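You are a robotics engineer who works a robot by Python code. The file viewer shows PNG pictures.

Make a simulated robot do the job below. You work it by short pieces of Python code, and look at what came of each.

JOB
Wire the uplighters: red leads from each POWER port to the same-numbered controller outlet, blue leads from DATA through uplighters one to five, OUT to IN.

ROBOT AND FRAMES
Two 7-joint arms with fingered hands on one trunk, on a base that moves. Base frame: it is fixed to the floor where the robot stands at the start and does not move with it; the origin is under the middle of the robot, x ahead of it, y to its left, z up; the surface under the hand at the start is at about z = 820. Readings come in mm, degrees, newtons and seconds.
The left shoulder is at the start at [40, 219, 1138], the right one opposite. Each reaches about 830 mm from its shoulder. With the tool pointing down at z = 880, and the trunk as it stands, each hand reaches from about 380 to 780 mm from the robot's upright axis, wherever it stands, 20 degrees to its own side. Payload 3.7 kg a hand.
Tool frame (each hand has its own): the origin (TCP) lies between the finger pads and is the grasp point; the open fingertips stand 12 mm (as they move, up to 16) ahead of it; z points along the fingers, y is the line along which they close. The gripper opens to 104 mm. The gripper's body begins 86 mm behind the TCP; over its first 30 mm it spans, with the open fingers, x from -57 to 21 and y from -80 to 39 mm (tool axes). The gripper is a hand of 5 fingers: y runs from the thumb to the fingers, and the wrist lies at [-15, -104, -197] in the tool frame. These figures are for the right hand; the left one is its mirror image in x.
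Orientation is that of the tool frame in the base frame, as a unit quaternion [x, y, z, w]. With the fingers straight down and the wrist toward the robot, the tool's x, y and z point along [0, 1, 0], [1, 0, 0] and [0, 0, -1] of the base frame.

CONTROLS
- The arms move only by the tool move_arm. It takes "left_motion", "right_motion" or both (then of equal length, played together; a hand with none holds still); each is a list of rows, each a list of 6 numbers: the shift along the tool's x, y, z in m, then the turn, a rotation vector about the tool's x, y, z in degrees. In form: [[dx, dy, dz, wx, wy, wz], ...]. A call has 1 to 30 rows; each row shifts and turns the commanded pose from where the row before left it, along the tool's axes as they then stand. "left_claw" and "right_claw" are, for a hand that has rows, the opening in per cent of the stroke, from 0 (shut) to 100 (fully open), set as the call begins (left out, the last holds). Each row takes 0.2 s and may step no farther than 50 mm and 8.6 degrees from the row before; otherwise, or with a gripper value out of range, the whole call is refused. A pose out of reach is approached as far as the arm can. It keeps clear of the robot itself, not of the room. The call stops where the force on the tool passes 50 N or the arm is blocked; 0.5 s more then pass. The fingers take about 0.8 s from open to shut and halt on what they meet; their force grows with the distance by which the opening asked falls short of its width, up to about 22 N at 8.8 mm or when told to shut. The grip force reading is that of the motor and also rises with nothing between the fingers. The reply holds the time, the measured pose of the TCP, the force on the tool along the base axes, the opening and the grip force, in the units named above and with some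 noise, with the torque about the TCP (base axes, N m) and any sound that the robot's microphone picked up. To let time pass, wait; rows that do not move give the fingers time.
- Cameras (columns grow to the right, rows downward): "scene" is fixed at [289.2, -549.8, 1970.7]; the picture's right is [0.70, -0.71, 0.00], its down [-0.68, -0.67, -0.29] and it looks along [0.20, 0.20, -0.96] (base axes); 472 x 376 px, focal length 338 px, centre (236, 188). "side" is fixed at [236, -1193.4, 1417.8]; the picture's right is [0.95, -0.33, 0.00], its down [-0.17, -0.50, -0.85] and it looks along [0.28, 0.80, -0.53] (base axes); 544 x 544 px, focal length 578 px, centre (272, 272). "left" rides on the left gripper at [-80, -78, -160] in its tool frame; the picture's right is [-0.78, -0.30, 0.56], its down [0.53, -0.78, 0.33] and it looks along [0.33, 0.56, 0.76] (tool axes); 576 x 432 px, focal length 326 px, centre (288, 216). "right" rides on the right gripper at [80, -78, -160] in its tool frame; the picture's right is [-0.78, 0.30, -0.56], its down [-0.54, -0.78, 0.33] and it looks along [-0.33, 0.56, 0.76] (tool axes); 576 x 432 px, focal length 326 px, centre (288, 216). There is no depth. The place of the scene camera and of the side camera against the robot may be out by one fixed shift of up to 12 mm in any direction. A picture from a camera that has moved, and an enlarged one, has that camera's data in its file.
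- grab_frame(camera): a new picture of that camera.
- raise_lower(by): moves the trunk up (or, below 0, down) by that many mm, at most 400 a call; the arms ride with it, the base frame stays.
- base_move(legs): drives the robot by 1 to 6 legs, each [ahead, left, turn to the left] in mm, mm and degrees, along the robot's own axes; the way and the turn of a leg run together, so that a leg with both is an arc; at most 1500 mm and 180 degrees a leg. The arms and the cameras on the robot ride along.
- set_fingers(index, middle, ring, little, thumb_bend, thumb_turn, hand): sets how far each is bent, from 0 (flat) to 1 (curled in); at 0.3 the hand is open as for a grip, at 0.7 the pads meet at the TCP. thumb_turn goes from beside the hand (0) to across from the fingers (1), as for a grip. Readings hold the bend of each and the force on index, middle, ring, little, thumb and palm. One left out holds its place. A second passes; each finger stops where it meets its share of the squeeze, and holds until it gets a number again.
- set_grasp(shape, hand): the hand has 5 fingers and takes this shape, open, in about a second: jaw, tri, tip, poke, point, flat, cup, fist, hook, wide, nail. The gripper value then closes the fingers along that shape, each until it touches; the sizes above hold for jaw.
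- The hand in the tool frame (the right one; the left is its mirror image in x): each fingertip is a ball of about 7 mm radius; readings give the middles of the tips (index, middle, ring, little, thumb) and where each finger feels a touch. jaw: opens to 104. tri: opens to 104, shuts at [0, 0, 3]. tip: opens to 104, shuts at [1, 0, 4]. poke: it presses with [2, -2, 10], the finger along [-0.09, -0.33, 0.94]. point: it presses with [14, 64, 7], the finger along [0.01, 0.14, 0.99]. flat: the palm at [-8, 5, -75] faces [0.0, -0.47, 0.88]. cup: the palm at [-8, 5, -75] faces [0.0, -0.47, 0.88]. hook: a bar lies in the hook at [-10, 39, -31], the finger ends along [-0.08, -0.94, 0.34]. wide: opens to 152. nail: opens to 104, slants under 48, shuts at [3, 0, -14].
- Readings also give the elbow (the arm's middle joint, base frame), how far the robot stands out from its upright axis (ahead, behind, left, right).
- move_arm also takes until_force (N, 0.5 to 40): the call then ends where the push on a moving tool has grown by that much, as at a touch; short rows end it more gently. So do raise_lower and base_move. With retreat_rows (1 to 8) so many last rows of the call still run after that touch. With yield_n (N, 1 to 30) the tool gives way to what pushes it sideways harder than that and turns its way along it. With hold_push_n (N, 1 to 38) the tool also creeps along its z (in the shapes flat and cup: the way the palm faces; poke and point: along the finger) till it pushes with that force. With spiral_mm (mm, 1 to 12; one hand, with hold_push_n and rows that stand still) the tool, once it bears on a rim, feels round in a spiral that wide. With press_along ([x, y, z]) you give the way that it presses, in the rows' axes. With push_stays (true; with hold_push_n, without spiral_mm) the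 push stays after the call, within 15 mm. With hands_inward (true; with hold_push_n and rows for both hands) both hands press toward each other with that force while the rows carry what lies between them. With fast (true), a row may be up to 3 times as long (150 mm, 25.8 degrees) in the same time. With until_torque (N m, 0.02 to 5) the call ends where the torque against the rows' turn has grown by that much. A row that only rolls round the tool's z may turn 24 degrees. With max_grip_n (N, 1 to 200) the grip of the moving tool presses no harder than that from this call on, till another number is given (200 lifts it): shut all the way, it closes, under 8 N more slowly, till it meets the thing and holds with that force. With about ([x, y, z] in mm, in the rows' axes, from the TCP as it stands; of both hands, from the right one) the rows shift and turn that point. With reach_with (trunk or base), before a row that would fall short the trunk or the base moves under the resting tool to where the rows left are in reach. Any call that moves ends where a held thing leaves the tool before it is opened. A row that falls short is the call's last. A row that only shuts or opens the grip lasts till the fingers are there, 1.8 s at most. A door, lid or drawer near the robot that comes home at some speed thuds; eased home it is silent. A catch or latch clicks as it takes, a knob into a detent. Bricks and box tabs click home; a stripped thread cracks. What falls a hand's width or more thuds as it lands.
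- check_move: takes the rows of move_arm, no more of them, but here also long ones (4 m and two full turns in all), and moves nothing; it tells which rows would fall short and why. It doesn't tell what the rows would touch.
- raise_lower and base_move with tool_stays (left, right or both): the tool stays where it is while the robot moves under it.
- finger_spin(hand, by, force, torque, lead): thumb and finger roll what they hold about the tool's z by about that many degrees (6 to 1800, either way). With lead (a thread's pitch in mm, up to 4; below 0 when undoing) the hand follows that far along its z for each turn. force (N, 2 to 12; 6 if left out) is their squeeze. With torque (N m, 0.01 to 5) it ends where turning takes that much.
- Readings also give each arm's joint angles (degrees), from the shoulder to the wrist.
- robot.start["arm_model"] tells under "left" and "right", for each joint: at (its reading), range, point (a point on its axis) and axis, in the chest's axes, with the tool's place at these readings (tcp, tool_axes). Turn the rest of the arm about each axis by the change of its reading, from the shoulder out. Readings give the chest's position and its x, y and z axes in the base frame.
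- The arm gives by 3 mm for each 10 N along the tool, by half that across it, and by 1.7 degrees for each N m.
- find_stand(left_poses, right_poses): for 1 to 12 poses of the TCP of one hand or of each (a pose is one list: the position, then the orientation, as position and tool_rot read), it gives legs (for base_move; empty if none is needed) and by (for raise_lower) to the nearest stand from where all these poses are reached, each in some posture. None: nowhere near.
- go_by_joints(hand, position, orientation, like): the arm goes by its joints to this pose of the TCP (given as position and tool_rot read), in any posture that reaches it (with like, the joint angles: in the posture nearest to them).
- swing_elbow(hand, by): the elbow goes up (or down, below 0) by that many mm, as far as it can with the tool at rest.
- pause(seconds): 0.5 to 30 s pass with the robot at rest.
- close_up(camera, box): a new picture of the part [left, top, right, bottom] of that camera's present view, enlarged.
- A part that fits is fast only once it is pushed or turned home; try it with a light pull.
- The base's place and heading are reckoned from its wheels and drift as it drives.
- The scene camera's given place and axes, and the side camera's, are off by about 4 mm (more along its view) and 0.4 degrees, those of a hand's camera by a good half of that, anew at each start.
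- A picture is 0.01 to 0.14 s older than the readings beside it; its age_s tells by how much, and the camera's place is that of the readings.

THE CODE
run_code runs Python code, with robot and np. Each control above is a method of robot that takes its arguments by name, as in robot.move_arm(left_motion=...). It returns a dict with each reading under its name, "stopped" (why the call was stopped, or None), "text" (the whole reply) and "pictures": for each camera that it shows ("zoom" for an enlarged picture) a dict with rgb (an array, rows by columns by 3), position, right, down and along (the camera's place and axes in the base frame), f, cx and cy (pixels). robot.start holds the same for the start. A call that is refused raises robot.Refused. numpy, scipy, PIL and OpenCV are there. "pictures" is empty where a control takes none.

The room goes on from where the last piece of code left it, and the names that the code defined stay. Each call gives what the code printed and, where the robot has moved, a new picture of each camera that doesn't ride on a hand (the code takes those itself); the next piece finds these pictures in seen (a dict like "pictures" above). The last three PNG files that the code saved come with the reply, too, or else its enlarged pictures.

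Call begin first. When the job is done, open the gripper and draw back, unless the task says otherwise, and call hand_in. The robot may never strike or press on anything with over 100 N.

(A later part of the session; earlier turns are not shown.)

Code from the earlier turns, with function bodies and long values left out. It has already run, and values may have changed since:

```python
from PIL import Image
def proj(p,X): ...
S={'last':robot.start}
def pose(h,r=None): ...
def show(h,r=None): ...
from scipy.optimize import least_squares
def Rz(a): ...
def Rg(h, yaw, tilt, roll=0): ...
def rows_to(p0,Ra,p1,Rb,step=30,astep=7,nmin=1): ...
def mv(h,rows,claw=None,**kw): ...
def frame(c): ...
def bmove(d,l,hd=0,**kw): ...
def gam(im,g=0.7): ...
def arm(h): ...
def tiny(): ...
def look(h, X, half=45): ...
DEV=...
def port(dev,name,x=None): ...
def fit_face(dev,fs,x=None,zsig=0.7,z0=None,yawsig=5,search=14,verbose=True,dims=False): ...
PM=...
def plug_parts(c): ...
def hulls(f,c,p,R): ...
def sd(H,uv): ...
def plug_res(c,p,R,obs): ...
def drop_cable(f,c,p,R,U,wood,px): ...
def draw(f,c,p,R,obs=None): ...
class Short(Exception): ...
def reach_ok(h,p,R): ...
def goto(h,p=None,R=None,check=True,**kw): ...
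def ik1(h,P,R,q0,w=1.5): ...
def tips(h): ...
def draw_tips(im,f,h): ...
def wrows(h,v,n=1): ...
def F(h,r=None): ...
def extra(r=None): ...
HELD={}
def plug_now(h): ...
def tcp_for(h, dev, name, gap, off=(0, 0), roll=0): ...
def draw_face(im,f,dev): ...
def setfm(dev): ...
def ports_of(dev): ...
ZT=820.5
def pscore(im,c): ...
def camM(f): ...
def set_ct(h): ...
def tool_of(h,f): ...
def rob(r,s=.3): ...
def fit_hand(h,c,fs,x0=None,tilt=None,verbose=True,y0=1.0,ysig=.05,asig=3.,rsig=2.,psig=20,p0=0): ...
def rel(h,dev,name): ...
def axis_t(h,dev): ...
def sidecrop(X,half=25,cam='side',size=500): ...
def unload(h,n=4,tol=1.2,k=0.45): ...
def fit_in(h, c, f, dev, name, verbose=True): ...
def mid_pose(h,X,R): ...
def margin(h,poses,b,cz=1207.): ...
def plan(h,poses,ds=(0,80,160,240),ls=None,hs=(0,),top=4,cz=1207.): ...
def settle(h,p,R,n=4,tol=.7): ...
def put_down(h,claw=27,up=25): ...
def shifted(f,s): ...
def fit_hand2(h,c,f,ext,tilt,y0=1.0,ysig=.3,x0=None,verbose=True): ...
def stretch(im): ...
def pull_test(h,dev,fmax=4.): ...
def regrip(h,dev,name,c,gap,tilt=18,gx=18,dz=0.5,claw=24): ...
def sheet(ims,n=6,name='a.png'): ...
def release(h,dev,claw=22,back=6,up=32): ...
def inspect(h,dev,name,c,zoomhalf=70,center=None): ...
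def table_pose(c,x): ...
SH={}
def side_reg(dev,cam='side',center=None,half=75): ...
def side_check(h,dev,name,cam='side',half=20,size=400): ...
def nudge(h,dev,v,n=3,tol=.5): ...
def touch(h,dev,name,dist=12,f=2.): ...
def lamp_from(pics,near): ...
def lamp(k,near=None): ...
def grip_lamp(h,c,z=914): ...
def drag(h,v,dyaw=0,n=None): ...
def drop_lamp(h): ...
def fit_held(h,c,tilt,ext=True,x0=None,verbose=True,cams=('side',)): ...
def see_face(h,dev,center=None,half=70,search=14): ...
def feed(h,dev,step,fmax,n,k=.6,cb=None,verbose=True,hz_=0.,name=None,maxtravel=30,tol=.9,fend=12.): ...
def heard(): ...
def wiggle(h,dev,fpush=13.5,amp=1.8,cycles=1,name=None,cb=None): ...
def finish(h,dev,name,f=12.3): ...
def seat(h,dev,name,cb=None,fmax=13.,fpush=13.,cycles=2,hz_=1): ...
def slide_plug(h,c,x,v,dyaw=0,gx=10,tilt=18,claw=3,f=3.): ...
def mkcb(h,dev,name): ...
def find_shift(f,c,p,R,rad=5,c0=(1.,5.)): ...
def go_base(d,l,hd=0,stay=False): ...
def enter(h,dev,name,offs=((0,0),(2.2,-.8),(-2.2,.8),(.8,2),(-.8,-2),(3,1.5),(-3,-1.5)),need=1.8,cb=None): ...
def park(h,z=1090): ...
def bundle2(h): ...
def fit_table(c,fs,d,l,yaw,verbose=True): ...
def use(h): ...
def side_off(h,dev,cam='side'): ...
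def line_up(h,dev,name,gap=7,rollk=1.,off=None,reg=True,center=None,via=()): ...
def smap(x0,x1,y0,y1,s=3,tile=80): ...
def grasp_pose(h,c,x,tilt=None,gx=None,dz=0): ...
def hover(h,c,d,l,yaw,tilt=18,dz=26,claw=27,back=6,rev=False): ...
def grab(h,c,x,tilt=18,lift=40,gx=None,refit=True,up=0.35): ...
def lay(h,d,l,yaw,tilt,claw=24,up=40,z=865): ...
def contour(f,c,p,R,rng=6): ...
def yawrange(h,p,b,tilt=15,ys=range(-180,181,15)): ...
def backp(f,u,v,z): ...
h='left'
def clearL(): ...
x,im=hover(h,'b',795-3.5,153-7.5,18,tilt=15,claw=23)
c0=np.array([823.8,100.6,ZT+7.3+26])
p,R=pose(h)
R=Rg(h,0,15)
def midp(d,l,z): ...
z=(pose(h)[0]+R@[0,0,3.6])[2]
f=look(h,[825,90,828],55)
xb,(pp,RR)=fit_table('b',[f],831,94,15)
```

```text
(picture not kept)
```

```python
goto(h,[790,130,1000],Rg(h,5,15))
goto(h,[640,280,960],Rg(h,0,15))
goto(h,[610,290,875],Rg(h,0,15))
f=look(h,[629.5,265.5,828],60); xB1,(pp,RR)=fit_table('r',[f],629.5,265.5,-105)
Image.fromarray(gam(draw(f,'r',pp,RR))).save('a.png'); tiny()
for b in [(218,-128,0),(215,-50,0),(215,20,0),(200,-128,-15)]:
    print(b,yawrange(h,[629,265,830],b,ys=range(-135,16,10)),'| C2',margin(h,[(np.array([845,-10,860.]),Rg(h,0,11))],b))
```

```text
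goto short left [ 0.5 -0.7  3. ] 0.4 []
plug r [628.1, 265.7, -108.9, 0.0] n 141 mad 0.09
(218, -128, 0) -95:7 -85:37 -75:18 -65:8 -55:4 -45:3 -35:4 -25:7 -15:12 -5:18 5:23 15:21 | C2 [18.405385260092757]
(215, -50, 0) -105:16 -95:32 -85:19 -75:8 -65:4 -55:0 -45:1 -35:5 -25:10 -15:17 -5:21 5:19 15:18 | C2 [-1]
(215, 20, 0) -115:20 -105:29 -95:18 -85:9 -75:3 -55:0 -45:3 -35:10 -25:17 -15:20 -5:19 5:18 15:18 | C2 [-1]
(200, -128, -15) -135:13 -125:20 -115:29 -85:26 -75:14 -65:4 -55:0 -45:0 -35:0 -25:4 -15:9 -5:15 5:22 15:21 | C2 [23.501759804379816]
at 1489 s; pictures: scene, side, a.png, t.png
```

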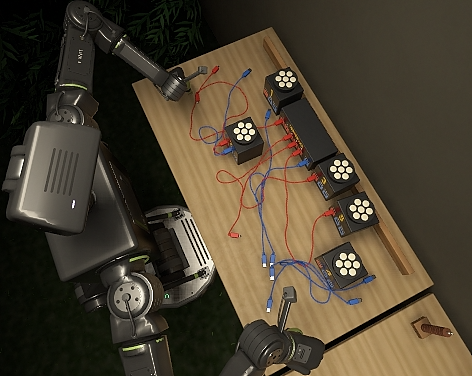

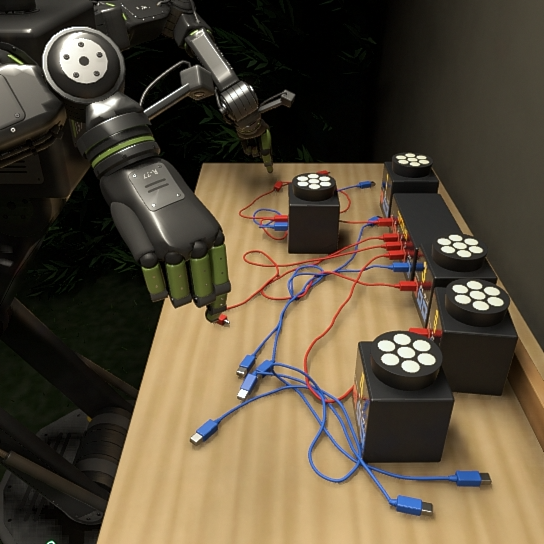

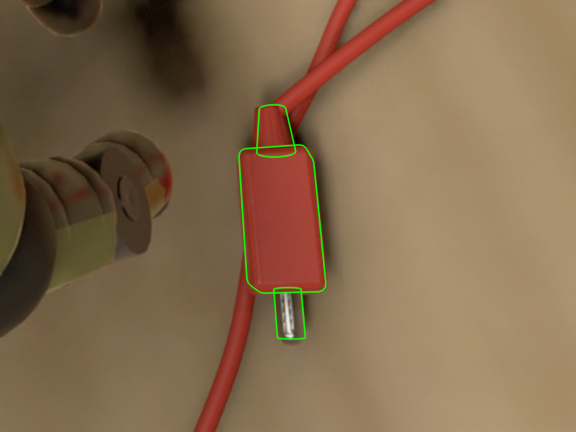

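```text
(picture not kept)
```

```python
goto(h,[680,290,960],Rg(h,0,15))
bmove(212,-128,-15)
goto(h,[720,230,990],Rg(h,-20,15))
for p,y in [([720,240,980],-60),([680,260,960],-95),([630,268,920],-108)]:
    goto(h,p,Rg(h,y,12)); arm(h)
x,im=hover(h,'r',628.1,265.7,-109,tilt=12,claw=24)
Image.fromarray(gam(im)).save('a.png'); Image.fromarray(gam(look('side',[628,266,828],30)['rgb'])).save('b.png'); tiny()
```

```text
base [ 210.3 -127.6  -15.6] None
left q [ 109.   102.3 -113.2  120.6 -127.3   64.  -103.4] elbow [ 349.4  384.5 1180.7] chest [ 210.8 -128.5 1204.3]
left q [ 106.   112.3 -111.3  112.4  -95.    47.8 -165.4] elbow [ 293.2  387.8 1172.2] chest [ 210.9 -128.9 1205.5]
Traceback (most recent call last):
  File "code151", line 5, in <module>
    goto(h,p,Rg(h,y,12)); arm(h)
    ~~~~^^^^^^^^^^^^^^^^
  File "code20", line 18, in goto
    if not ok: raise Short(t[:700])
               ^^^^^^^^^^^^^^^^^^^^
Short: left hand would fall short: row 1, 2 (row 1: joint 7 at its end (1 is at the shoulder); short by 13.0 mm and 3.0 degrees; another posture of the arm reaches the last pose; with reach_with the robot looks for a place from which the rows are in reach)
left fingertips at the last pose, as now bent (base frame): [[698.0, 36.0, 917.0], [692.0, 64.0, 965.0], [700.0, 80.0, 970.0], [707.0, 90.0, 974.0], [668.0, 59.0, 918.0]]
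at 1497 s; pictures: scene, side
```

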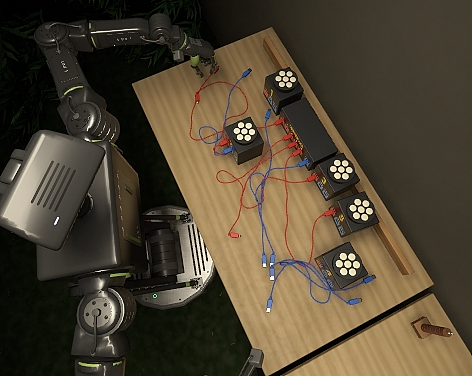

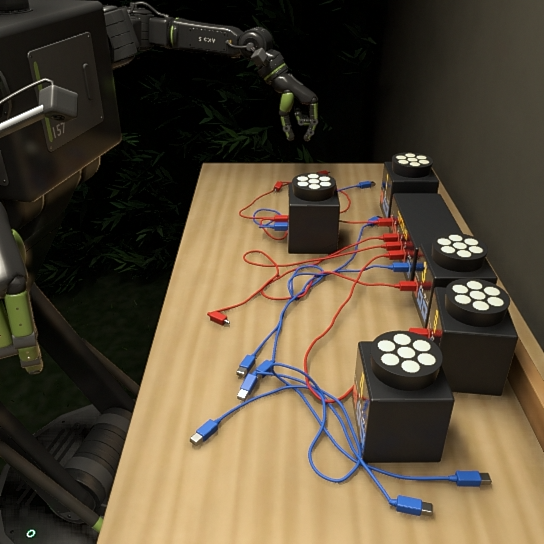

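```python
goto(h,[700,240,1010],Rg(h,-80,12))
bmove(210,-128,0); bmove(205,10,0)
for p,y in [([660,290,960],-90),([630,268,920],-108)]:
    goto(h,p,Rg(h,y,12)); arm(h)
x,im=hover(h,'r',628.1,265.7,-109,tilt=12,claw=24)
Image.fromarray(gam(im)).save('a.png'); Image.fromarray(gam(look('side',[628,266,828],30)['rgb'])).save('b.png'); tiny()
```

```text
base [ 211.2 -130.6    0.5] None
base [204.5  14.1  -0.5] None
left q [  99.8   75.8 -112.8  121.5 -121.4   45.9 -116.7] elbow [ 344.1  537.1 1218. ] chest [ 205.8   14.4 1207.8]
goto short left [-0.2  1.7  3. ] 0.2 []
left q [  97.    76.2 -117.8  120.1 -112.5   33.7 -140.3] elbow [ 340.7  537.4 1211.5] chest [ 205.6   14.5 1207.7]
plug r [632.5, 266.2, -109.2, 0.0] n 126 mad 0.21
at 1509 s; pictures: scene, side, a.png, b.png, t.png
```

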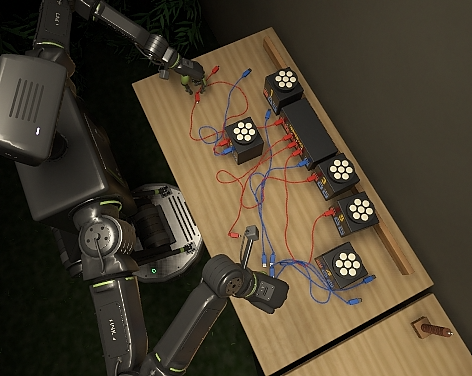

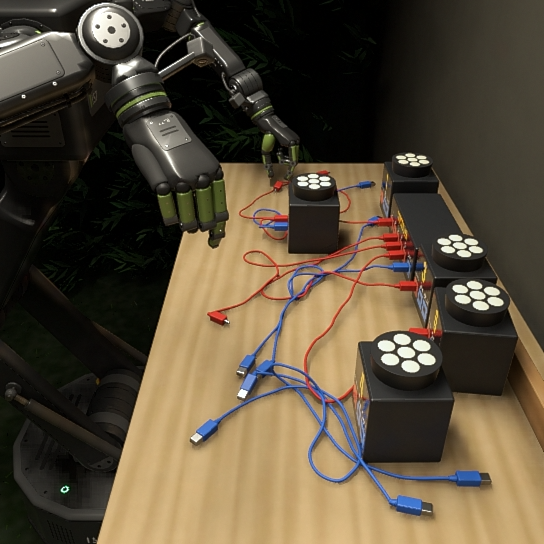

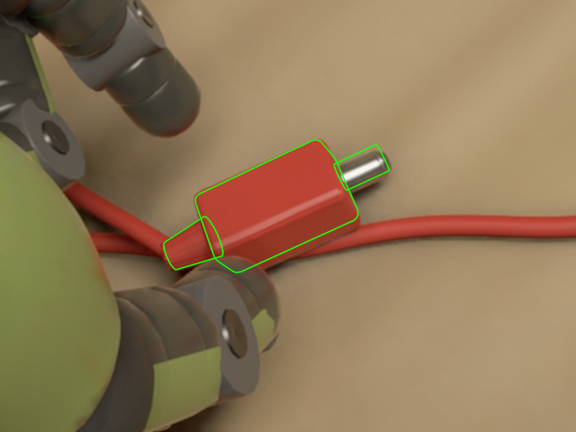

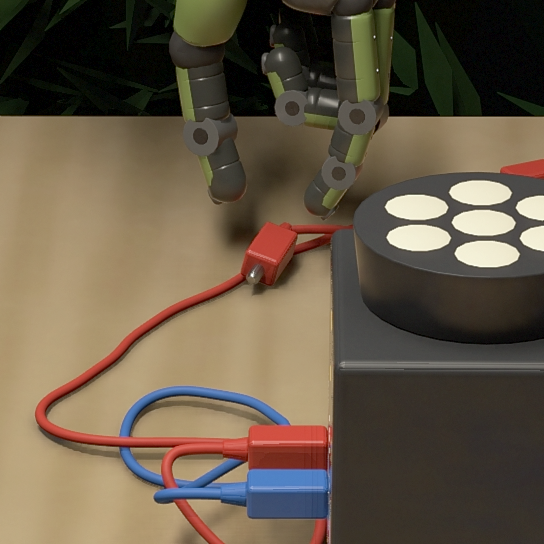

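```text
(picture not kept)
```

```python
x=np.array([631.5,265.8,-109.2,0])
i0=grab(h,'r',x,tilt=12,lift=25,gx=16,refit=False,up=1.8)
Image.fromarray(gam(i0)).save('a.png'); Image.fromarray(gam(look('side',[628,266,845],30)['rgb'])).save('b.png'); tiny(); show(h)
```

```text
F [-0.1 -0.3 -0.4] mid [632.2 268.2 830.1] err [-0.   0.5]
width 10.6 10.7 grip 22.0 21.8 
left t 1517.8 p [632.6 268.8 859.5] F [ 0.1 -0.4  0.3] w 10.7 g 21.8 ff [19.2, 0.0, 0.0, 0.1, 19.2, 0.0] stop None
at 1518 s; pictures: scene, side, a.png, b.png, t.png
```

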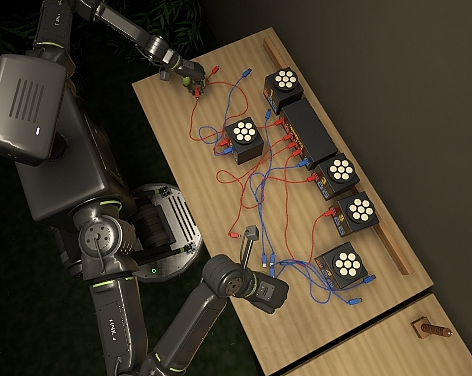

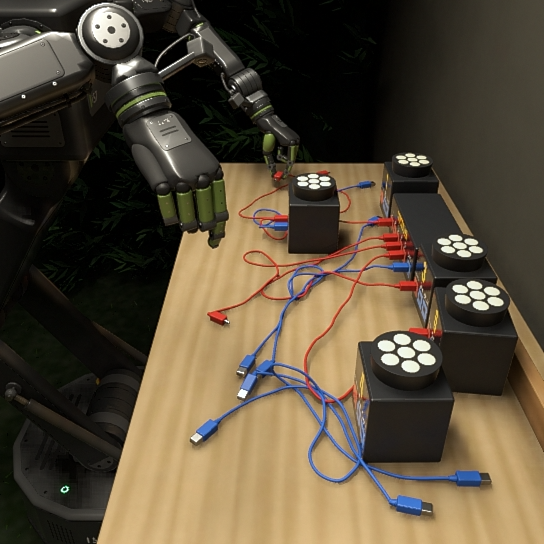

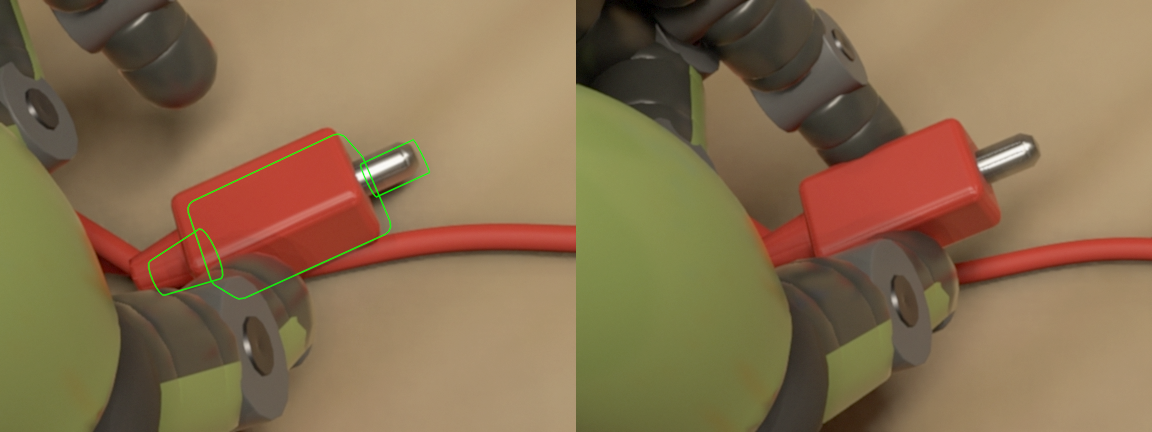

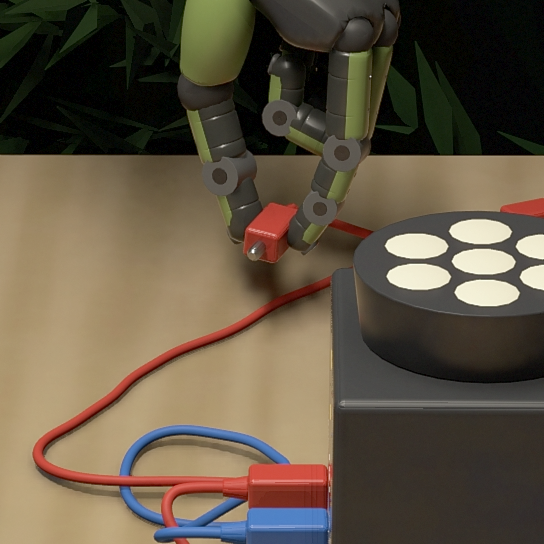

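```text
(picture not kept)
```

```python
goto(h,[665,250,900],Rg(h,-75,12),step=15,astep=6,until_force=4); arm(h)
bmove(212,-126,0,tool_stays='left'); show(h); arm(h)
for p,y in [([690,240,910],-40),([680,235,890],-5)]:
    goto(h,p,Rg(h,y,12),step=15,astep=6); arm(h)
goto(h,[672,228,862],Rg(h,-5,12))
Image.fromarray(gam(look(h,[680,235,830],80)['rgb'])).save('a.png'); tiny()
```

```text
left q [  80.6   65.2 -104.1  122.7 -145.3   57.9  -83.8] elbow [ 392.9  513.8 1180.4] chest [ 206.2   15.  1208.4]
base [ 212.  -129.7    0.7] None
left t 1524.4 p [663.2 248.3 899.6] F [ 0.1 -0.4  0.7] w 10.9 g 22.8 ff [20.5, 0.1, 0.0, 0.0, 20.4, 0.0] stop None
left q [  85.2   83.3 -107.7  113.3 -130.1   39.1 -110.8] elbow [ 304.3  405.  1196.5] chest [ 213.7 -130.2 1204.7]
left q [  82.7   71.  -102.4  115.4 -141.4   71.3  -67.7] elbow [ 370.   384.6 1185.3] chest [ 214.2 -130.5 1204.7]
left q [  80.4   57.3 -101.6  108.9 -133.3   96.   -34.3] elbow [ 433.4  347.2 1169. ] chest [ 214.7 -131.3 1203.2]
at 1528 s; pictures: scene, side, a.png, t.png
```

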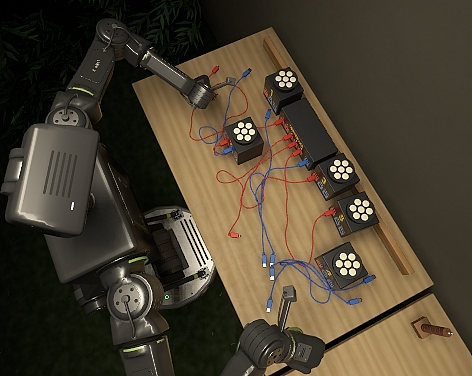

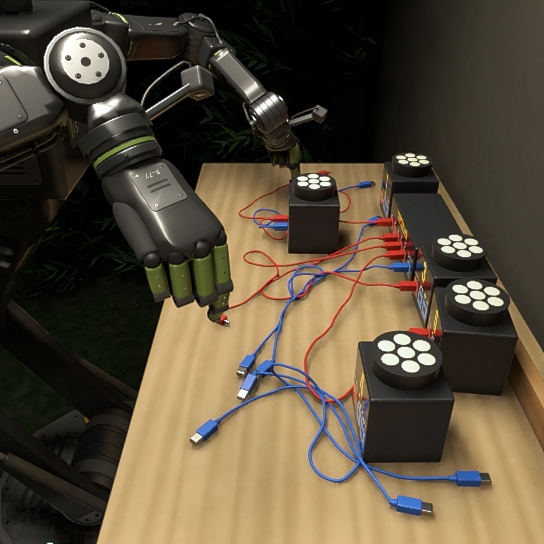

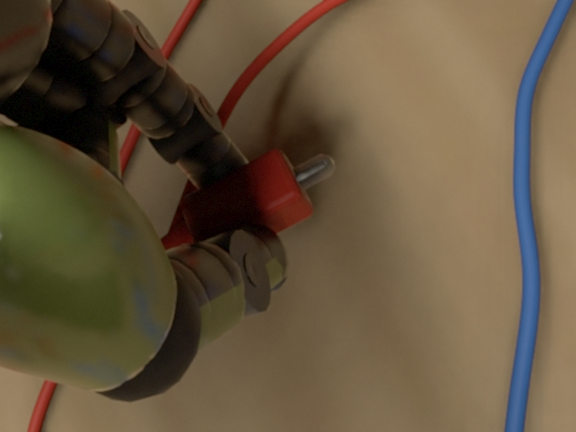

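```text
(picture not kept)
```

```python
for p,y in [([730,190,890],0),([790,150,885],0),([815,100,880],0)]:
    r=goto(h,p,Rg(h,y,12),step=10,astep=6,until_force=4)
i1=fit_held(h,'r',12,x0=[17,2,-1.5,0,0,5])
Image.fromarray(gam(i1)).save('a.png')
Image.fromarray(gam(look('side',[800,100,860],130)['rgb'])).save('b.png'); tiny(); show(h)
```

```text
goto short left [-2.1 -2.2 -0.7] 0.1 []
held [16.7, 2.6, -1.5, -0.3, -2.0, -4.7, -0.7, 5.6] n 282 mad 0.15
left t 1537.9 p [816.3 101.  880.3] F [0.1 0.6 0. ] w 11.2 g 21.8 ff [19.8, 0.0, 0.0, 0.0, 19.8, 0.1] stop None
at 1538 s; pictures: scene, side, a.png, b.png, t.png
```

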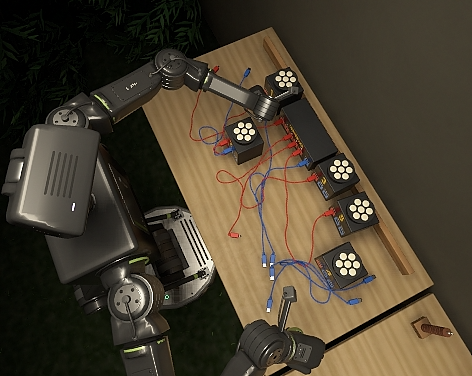

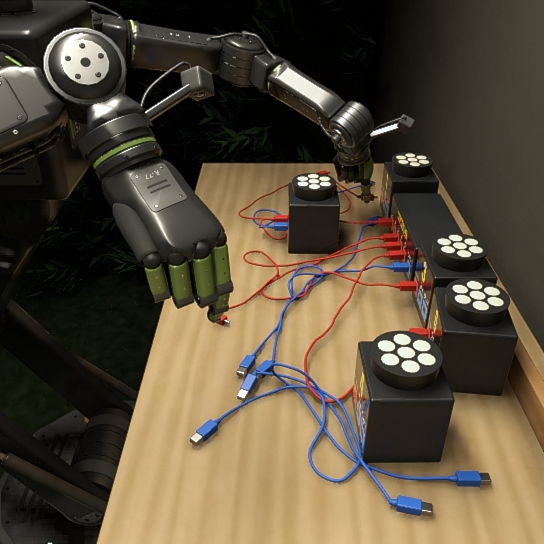

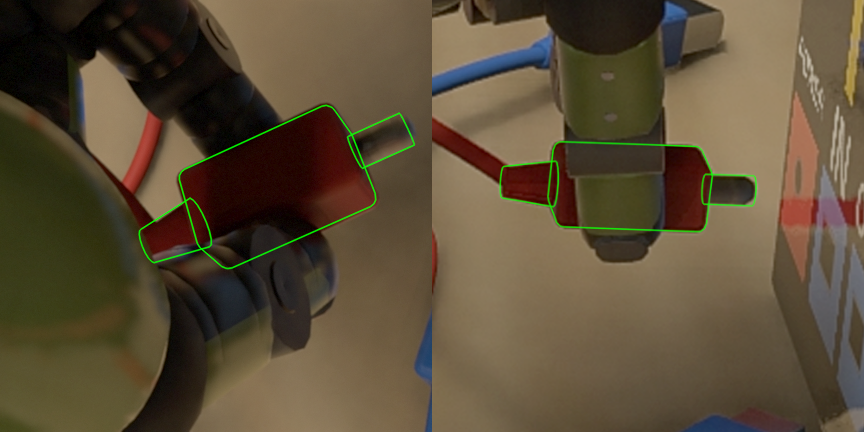

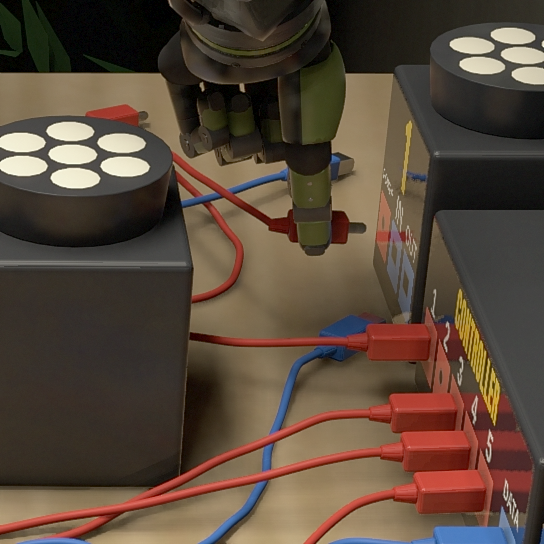

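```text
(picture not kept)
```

```python
Z0={'left':854.2}
def side_fix(h,dev,center=None,half=75,z=None):
    x=DEV[dev].copy(); x[2]=Z0[h] if z is None else z; DEV[dev]=x
    for it in range(2):
        im=side_reg(dev,center=center,half=half); f=frame('side'); X=DEV[dev][:3]; ray=X-f['position']; ray=ray/(ray@f['along'])
        J=np.array([[-(np.array(f[k])@(o-(o@f['along'])*ray)) for o in np.eye(3)[:2]] for k in ('right','down')])
        o=np.linalg.solve(J,SH['side']-HELD[h]['sh']); DEV[dev]=DEV[dev]+np.r_[o,0,0]; print('side_fix',o,DEV[dev])
        if np.abs(o).max()<0.7: break
    return im
i3=side_fix(h,'C',center=port('C','2'))
Image.fromarray(gam(i3)).save('b.png')
im=line_up(h,'C','2',reg=False,off=(0,0),rollk=0.5,via=([-4,70,30],[-2,0,28],[-1,0,12]))
Image.fromarray(np.hstack([im,gam(look(h,pose(h)[0]+[15,0,0],50)['rgb'])])).save('a.png'); tiny(); show(h)
```

```text
reg side C [2.5 5.7] n 69 mad 0.24
side_fix [-3.1  0.2] [862.5 -41.6 854.2  -0.3]
reg side C [-0.7  5.5] n 73 mad 0.2
side_fix [-0.  -0.1] [862.5 -41.7 854.2  -0.3]
goto short left [ 0.2  2.3 -2.1] 0.3 []
settle [-0.2  0.1  0.1] rel [-7.2  0.1  0.1] F [-0.5 -0.2  0.5]
left t 1546.3 p [828.9 -11.1 859.4] F [-0.5 -0.2  0.5] w 11.3 g 21.8 ff [20.0, 0.1, 0.1, 0.0, 19.9, 0.1] stop None
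at 1546 s; pictures: scene, side, b.png, a.png, t.png
```

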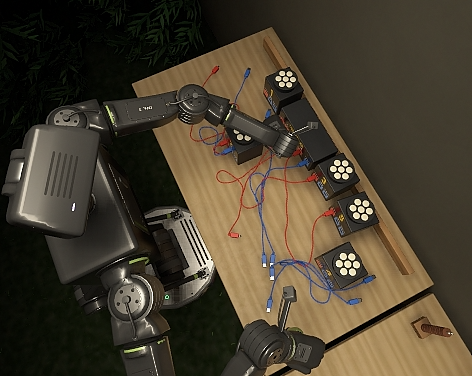

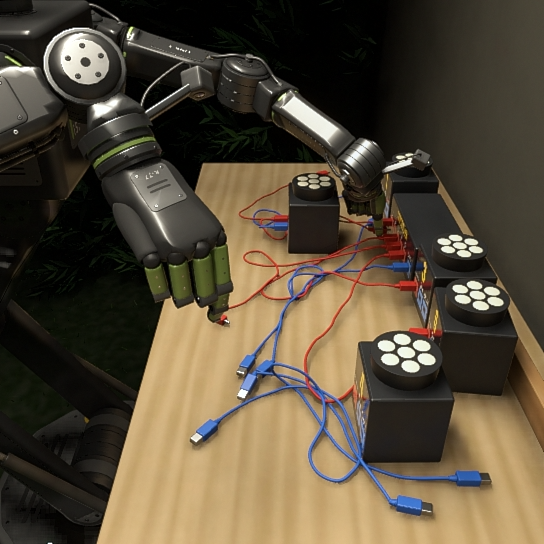

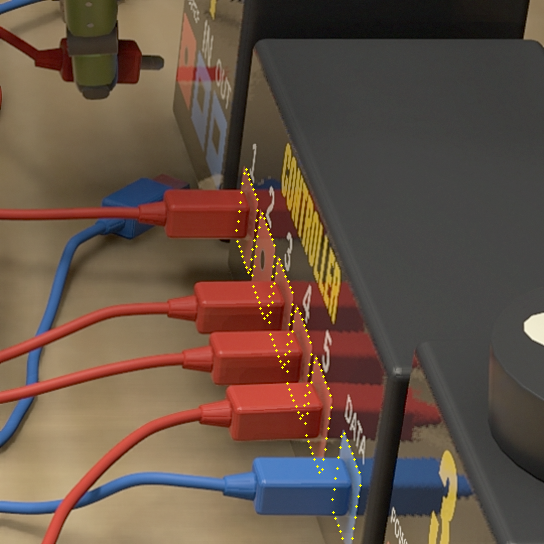

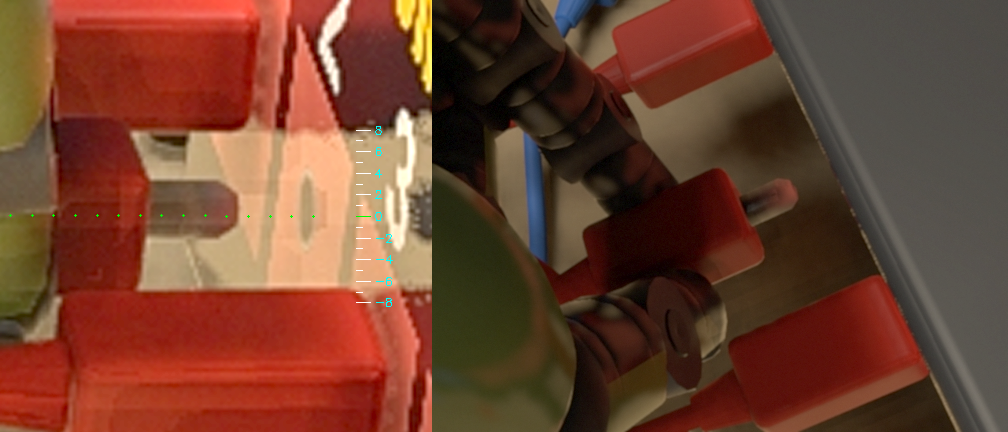

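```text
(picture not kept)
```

```python
ims=[]; cb=mkcb(h,'C','2')
ok=enter(h,'C','2',offs=((0,0),(1.8,-.8),(-1.8,.8)),need=1.5,cb=cb); print(ok)
if ok:
    ok2=seat(h,'C','2',cb=None); cb(); print('seated',ok2,S['snap']); show(h)
sheet(ims,4); tiny()
```

```text
try (0, 0) end [-0.7 -0.4  0.4 -4.5  0.1  0.4] max -0.7
try (1.8, -0.8) end [ 2.5  1.7 -0.8 -5.4 -0.4  0. ] max 2.5
True
feed 4 snap False
[[  2.    0.4  -0.7  -8.3   0.    0.5]
 [  2.1   0.1  -0.9 -12.    0.5   0.7]]
[ 0.  -1.8] [ 2.2  2.3 -2.3] [-14.   -0.1   1.1] 
[ 1.8 -0.9] [ 2.1  2.5 -2.3] [-13.3  -1.1   1. ] 
[1.8 0.9] [1.8 2.5 0.2] [-13.   -0.9   0.8] 
[0.  1.8] [1.5 1.2 0.9] [-13.   -1.1   0.8] 
[-1.8  0.9] [2.6 0.4 1.8] [-14.1  -0.1   1.6] 
[-1.8 -0.9] [3.5 0.1 1. ] [-12.9   0.3   3. ] 
[0. 0.] [3.5 0.5 1.2] [-12.5  -0.3   1.2] 
[ 0.  -2.7] [ 3.   0.8 -1.5] [-11.4  -0.4   2.8] 
[ 2.7 -1.4] [ 2.8  2.6 -0.8] [-12.6  -1.5   1.4] 
[2.7 1.4] [3.5 2.6 1.1] [-12.4  -2.3   0.6] 
[0.  2.7] [2.3 2.9 2.9] [-11.   -0.7   0.5] 
[-2.7  1.4] [2.8 0.6 1.4] [-14.7   0.4   1.2] 
[-2.7 -1.4] [ 3.2 -1.6 -0.2] [-14.9   1.4   3.7] 
[0. 0.] [ 3.7 -0.2  0.6] [-12.1  -1.2   2.2] 
seated False False
left t 1577.7 p [839.8 -11.4 860. ] F [-11.7  -0.9   1.8] w 10.5 g 22.3 ff [19.6, 0.0, 0.0, 0.0, 22.3, 0.1] stop None
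at 1578 s; pictures: scene, side, a.png, t.png
```

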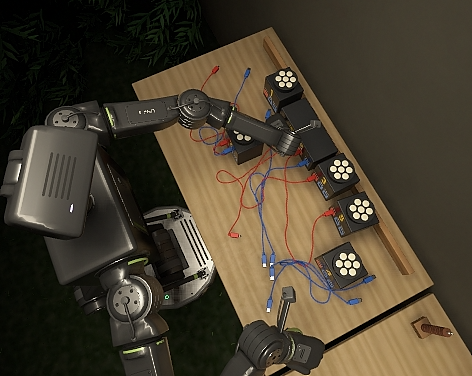

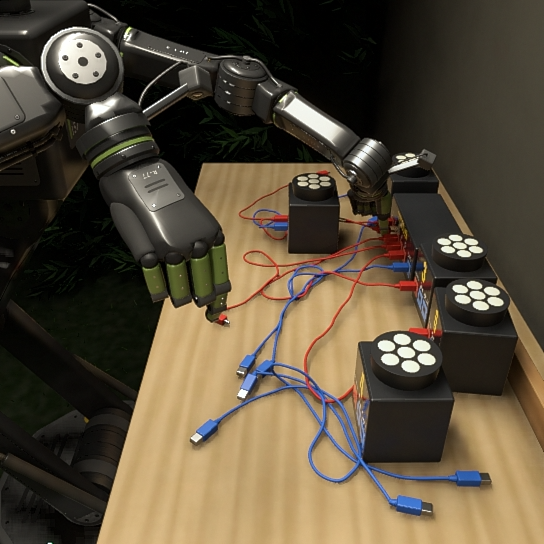

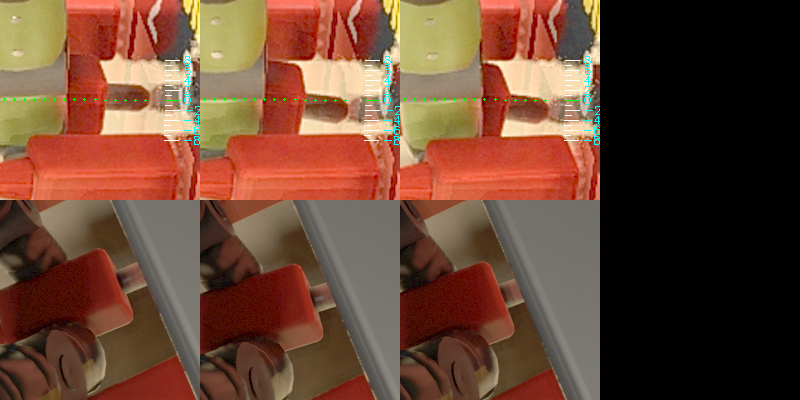

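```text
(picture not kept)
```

```python
mv(h,wrows(h,[-8,0,0],4)); unload(h); mv(h,wrows(h,[-5,0,0],2)); show(h)
goto(h,pose(h)[0]+[0,0,26],step=6,until_force=4)
x0=HELD[h]['x'].copy(); x0[4]=-8; x0[0]=15
i1=fit_held(h,'r',12,x0=x0)
Image.fromarray(gam(i1)).save('a.png'); Image.fromarray(gam(look('side',[830,0,870],70)['rgb'])).save('b.png'); tiny(); show(h)
```

```text
left t 1580.4 p [830.3  -8.3 860.1] F [ 0.4  0.4 -0.1] w 10.5 g 22.1 ff [20.0, 0.1, 0.1, 0.1, 19.9, 0.0] stop None
held [13.9, 1.8, -1.5, -7.8, -10.5, -4.7, 0.5, 5.1] n 337 mad 0.22
left t 1582.1 p [829.7  -8.7 884.3] F [0.4 0.1 0. ] w 9.8 g 22.1 ff [20.6, 0.1, 0.1, 0.0, 20.5, 0.0] stop None
at 1582 s; pictures: scene, side, a.png, b.png, t.png
```

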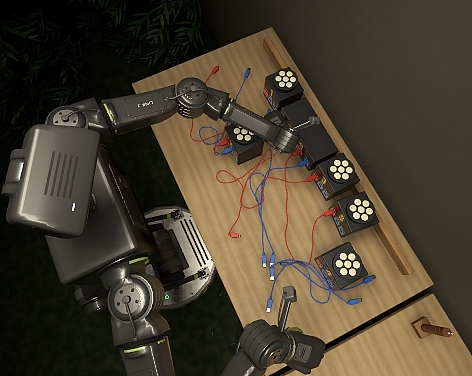

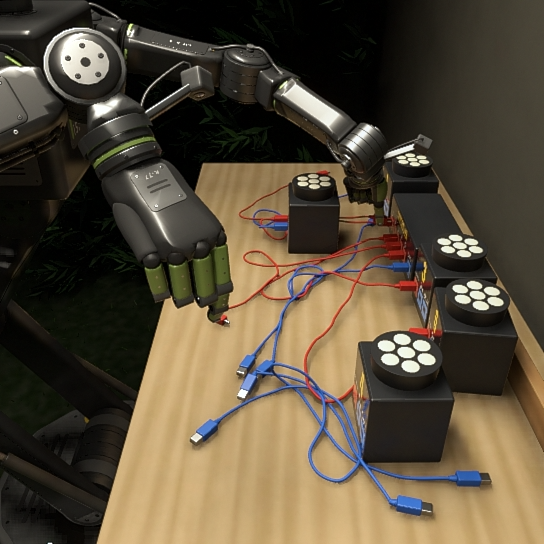

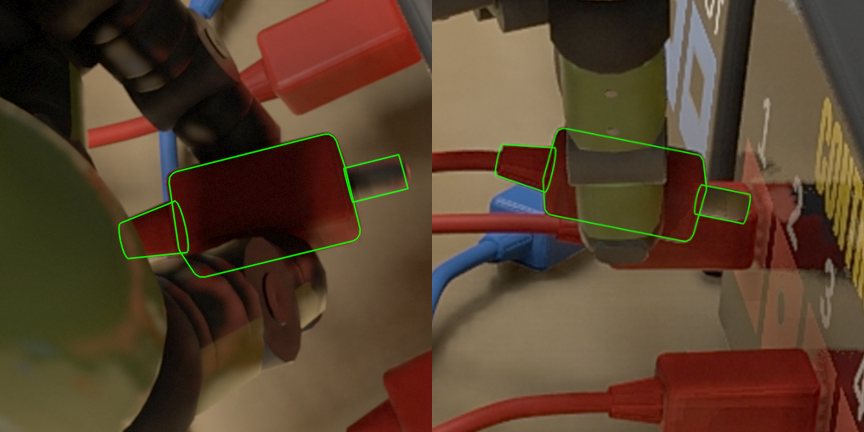

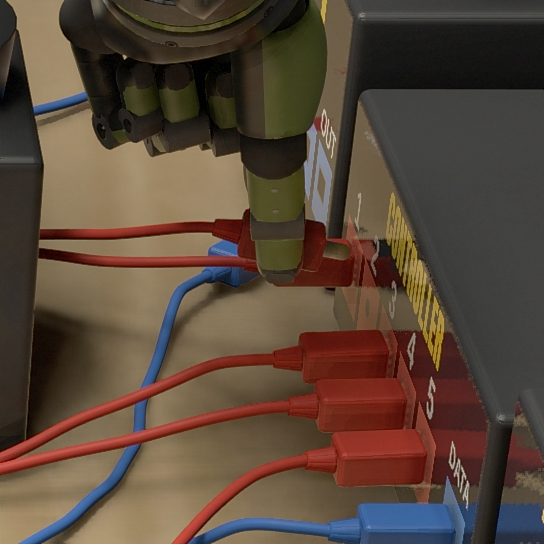

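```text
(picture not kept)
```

```python
gq=look(h,port('C','2')-[15,0,0],70)
for nm in ('1','3'):
    print(nm,fit_in(h,'r',gq,'C',nm)[0])
for p in ([826,60,890],[810,150,890],[800,200,880]):
    r=goto(h,p,Rg(h,0,14),step=8,until_force=4)
Image.fromarray(gam(look(h,[800,190,825],110)['rgb'])).save('a.png')
Image.fromarray(gam(smap(500,1000,-120,440,s=1.5,tile=108))).save('m.png'); tiny()
```

```text
in port C 1 gap,l,z,yaw,pitch,roll [1.6, 0.2, 0.0, -0.5, -2.7, 0.7] n 105 mad 0.53
1 [ 1.6  0.2  0.  -0.5 -2.7  0.7]
in port C 3 gap,l,z,yaw,pitch,roll [-1.7, 0.4, 0.0, -3.6, -1.3, -1.9] n 68 mad 0.3
3 [-1.7  0.4  0.  -3.6 -1.3 -1.9]
at 1593 s; pictures: scene, side, a.png, m.png, t.png
```

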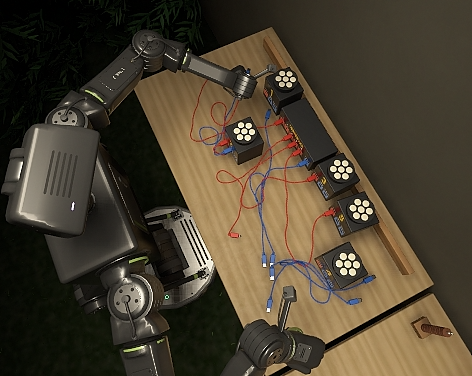

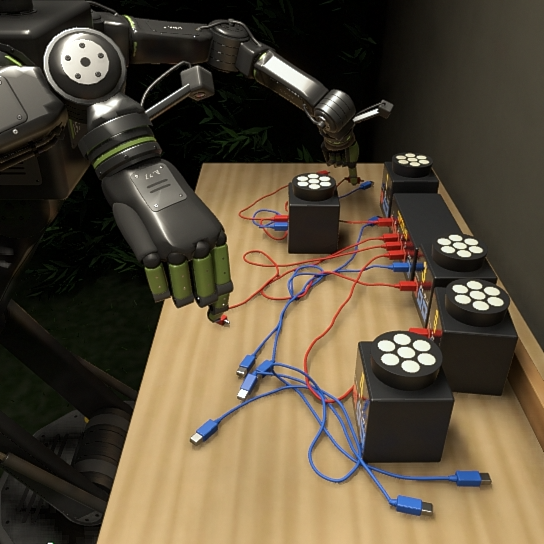

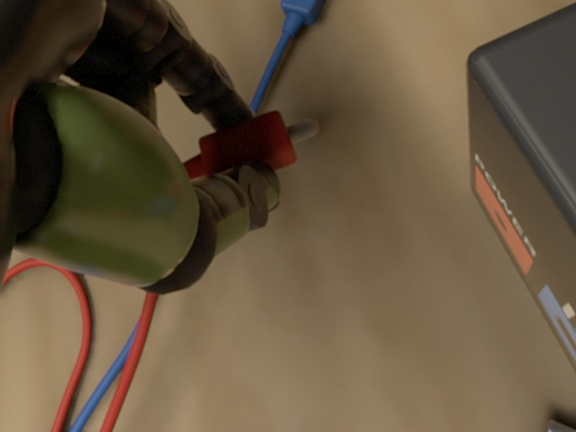

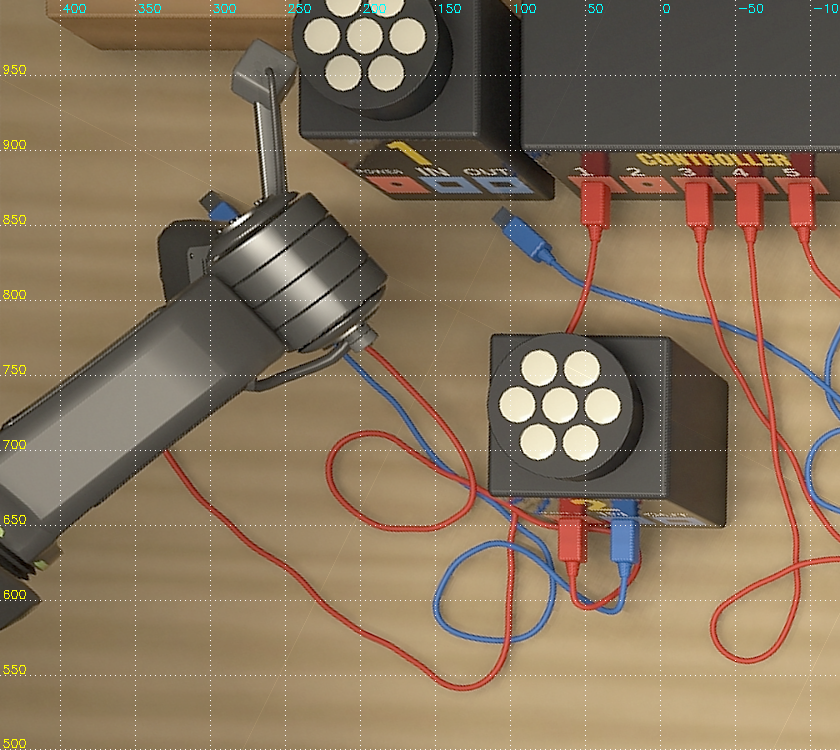

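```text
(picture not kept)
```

```python
def fit_nb(h,c,f,dev,name,verbose=True):
    Rp=Rz(DEV[dev][3])
    def P(x): return port(dev,name)+Rp@np.array([-x[0],x[1],0]),Rp@Rz(x[2])
    x=np.array([0.5,0,0])
    for rng in (5,3,1.5):
        p,R=P(x); obs=[drop_cable(f,c,p,R,*contour(f,c,p,R,rng))]
        fr=proj(f,p-R[:,0]*6); bk=proj(f,p-R[:,0]*30); f_,U,wood,px=obs[0]; k=(U-fr)@(bk-fr)>0; obs=[(f_,U[k],wood[k],px)]
        s=least_squares(lambda y:np.r_[rob(plug_res(c,*P(y),obs)),y[2]/1.],x,max_nfev=25); x=s.x
    if verbose: print('nb',dev,name,'gap,l,yaw',np.round(x,1).tolist(),'n',len(s.fun),'mad',np.median(np.abs(s.fun)).round(2))
    return x,P(x)
g=dict(gq)
for nm in ('1','3'):
    xx,(pp,RR)=fit_nb(h,'r',gq,'C',nm); g['rgb']=draw(g,'r',pp,RR)
Image.fromarray(gam(g['rgb'])).save('b.png')
lay(h,806,160,8,20,claw=24,up=25,z=860)
x,im=hover(h,'r',806,160,0,tilt=12,claw=24)
Image.fromarray(gam(im)).save('a.png'); tiny()
```

```text
nb C 1 gap,l,yaw [-1.6, 5.4, 0.0] n 123 mad 0.22
nb C 3 gap,l,yaw [-2.0, 3.4, 1.2] n 85 mad 0.17
plug r [809.2, 163.0, 6.6, 0.1] n 140 mad 0.25
at 1602 s; pictures: scene, side, b.png, a.png, t.png
```

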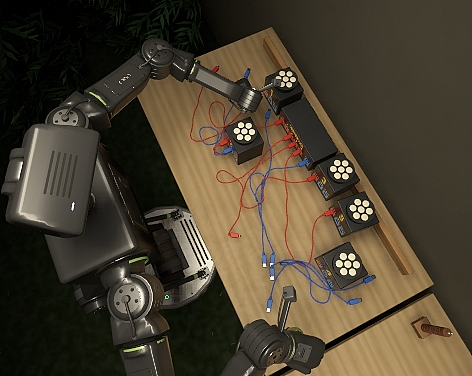

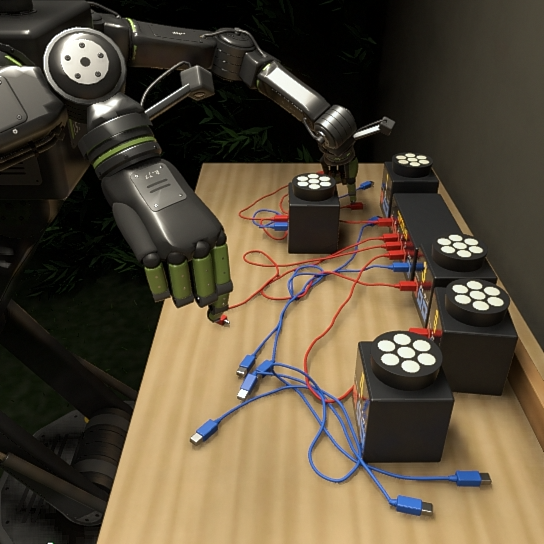

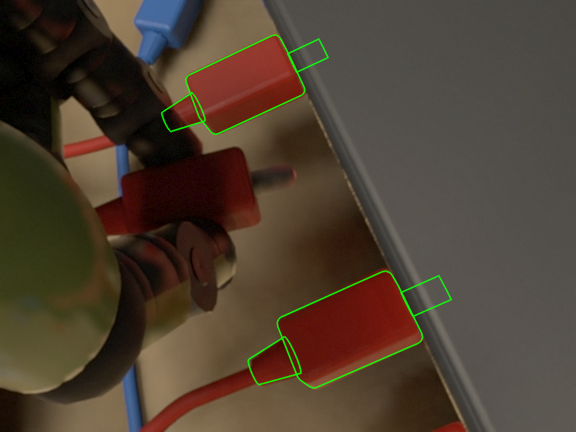

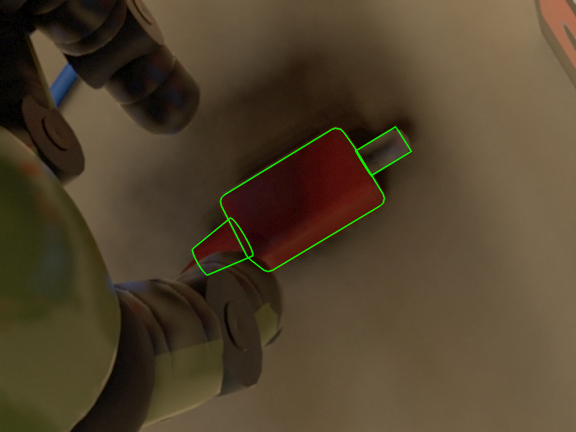

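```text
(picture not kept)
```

```python
i0=grab(h,'r',x,tilt=12,lift=50,gx=18)
goto(h,[818,110,882],Rg(h,0,12),step=10,until_force=4)
i1=fit_held(h,'r',12)
def two_cam(h,dev,name,nbs,center=None):
    # neighbours in the hand camera + face in the side camera -> face pose in the held plug's terms
    for it in range(2):
        g=look(h,port(dev,name)-Rz(DEV[dev][3])[:,0]*15,70); X=port(dev,name)-Rz(DEV[dev][3])[:,0]*15; e=[]; gg=dict(g)
        for nm,c in nbs:
            xx,(pp,RR)=fit_nb(h,c,g,dev,nm); e.append(xx[1]); gg['rgb']=draw(gg,c,pp,RR)
        ray=Rz(DEV[dev][3]).T@(X-g['position']); t=-ray[1]/ray[2]
        side_reg(dev,center=center); f=frame('side'); r2=X-f['position']; r2=r2/(r2@f['along']); E=Rz(DEV[dev][3]).T
        J=np.array([[-(np.array(f[k])@(o-(o@f['along'])*r2)) for o in E] for k in ('right','down')])
        o=np.linalg.solve(np.vstack([J,[0,1,t]]),np.r_[SH['side']-HELD[h]['sh'],np.mean(e)]); DEV[dev]=DEV[dev]+np.r_[E.T@o,0]; print('two_cam',o,DEV[dev])
        if np.abs(o).max()<0.8: break
    return gg['rgb']
for p in ([826,60,890],[828,-6,886]): r=goto(h,p,Rg(h,0,12),step=8,until_force=4)
i3=two_cam(h,'C','2',[('1','r'),('3','r')],center=port('C','2'))
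Image.fromarray(gam(i1)).save('a.png'); Image.fromarray(gam(i3)).save('b.png'); tiny(); show(h)
```

```text
plug r [809.1, 163.0, 6.6, 0.1] n 139 mad 0.21
F [0.3 0.3 0.1] mid [806.  162.1 829.4] err [ 1.  -0.4]
width 9.4 9.4 grip 21.9 22.2 
held [16.6, 1.8, -1.5, -2.6, 1.1, -1.4, 0.3, 3.4] n 290 mad 0.17
nb C 1 gap,l,yaw [-2.5, 3.4, 0.2] n 124 mad 0.22
nb C 3 gap,l,yaw [-2.8, 1.4, 1.1] n 84 mad 0.13
reg side C [-0.7  5.8] n 37 mad 0.24
two_cam [1.1 1.7 1.8] [863.6 -40.  856.   -0.3]
nb C 1 gap,l,yaw [-1.9, 0.6, -0.1] n 112 mad 0.17
nb C 3 gap,l,yaw [-2.2, -0.8, 1.1] n 85 mad 0.15
reg side C [0.3 3.3] n 38 mad 0.21
two_cam [ 0.  -0.1  0. ] [863.6 -40.1 856.   -0.3]
left t 1621.3 p [828.3  -7.1 884.8] F [-0.3  0.5 -0.9] w 9.1 g 22.3 ff [22.1, 0.0, 0.0, 0.0, 21.8, 0.0] stop None
at 1621 s; pictures: scene, side, a.png, b.png, t.png
```

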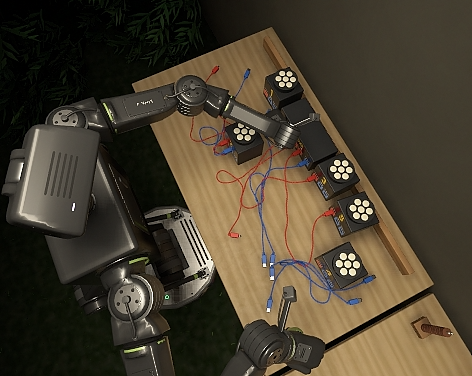

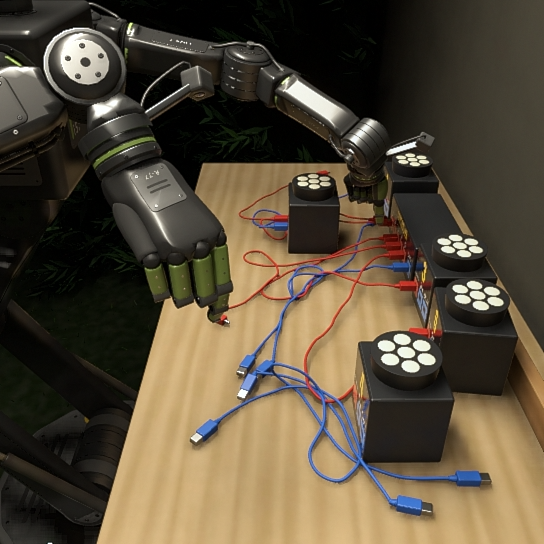

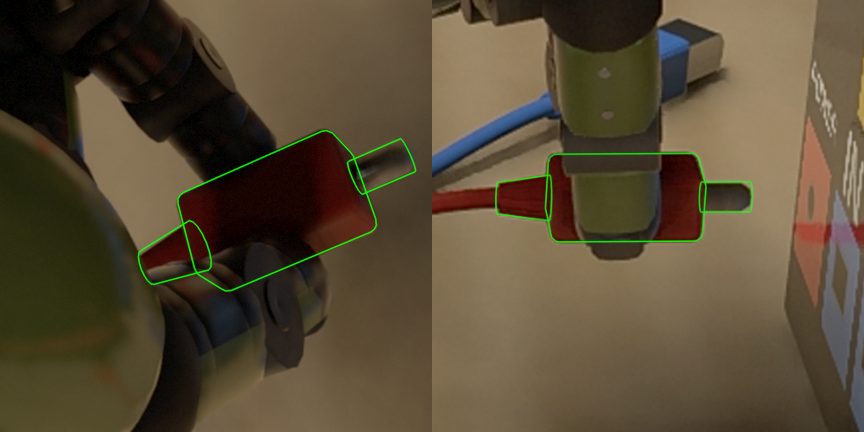

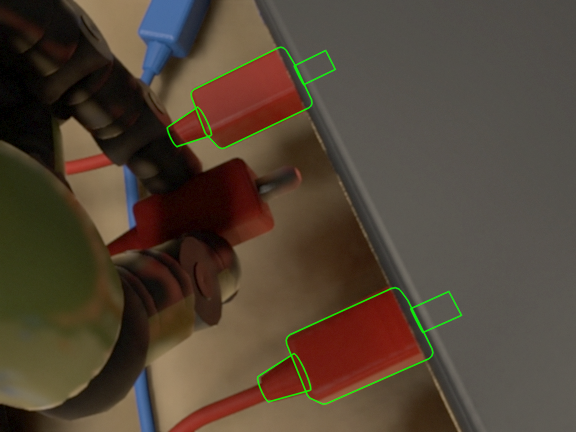

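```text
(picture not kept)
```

```python
def hand_off(h,dev,name,nbs):
    g=look(h,port(dev,name)-Rz(DEV[dev][3])[:,0]*15,70); X=port(dev,name)-Rz(DEV[dev][3])[:,0]*15; e=[]; gg=dict(g)
    for nm,c in nbs:
        xx,(pp,RR)=fit_nb(h,c,g,dev,nm); e.append(xx[1]); gg['rgb']=draw(gg,c,pp,RR)
    ray=Rz(DEV[dev][3]).T@(X-g['position']); t=-ray[1]/ray[2]
    pT,RTool=tool_of(h,g); H=HELD[h]; p=pT+RTool@H['p']; R=RTool@H['R']; gg['rgb']=draw(gg,H['c'],p,R)
    r=Rz(DEV[dev][3]).T@(p+R[:,0]*PM[H['c']]['nl']-port(dev,name)); eh=np.mean(e)-(r[1]+t*r[2]); print('hand cam asks dl+%.2f dz = %.1f'%(t,eh),'rel',r)
    return eh,t,gg['rgb']
im=line_up(h,'C','2',reg=False,off=(0,0),gap=5,via=([-1,0,14],))
eh,t,i2=hand_off(h,'C','2',[('1','r'),('3','r')])
Image.fromarray(np.hstack([im,gam(i2)])).save('a.png'); tiny(); show(h)
```

```text
settle [ 0.4  0.3 -0.1] rel [-4.6  0.2 -0.3] F [ 0.7  0.1 -0.4]
nb C 1 gap,l,yaw [-1.4, 1.8, 0.4] n 127 mad 0.13
nb C 3 gap,l,yaw [-1.8, 0.3, 1.0] n 103 mad 0.2
hand cam asks dl+0.45 dz = 1.0 rel [-3.7  0.1 -0.1]
left t 1624.0 p [832.9  -8.5 860.9] F [ 0.7  0.1 -0.4] w 9.0 g 21.8 ff [21.8, 0.0, 0.1, 0.0, 21.7, 0.1] stop None
at 1624 s; pictures: scene, side, a.png, t.png
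```

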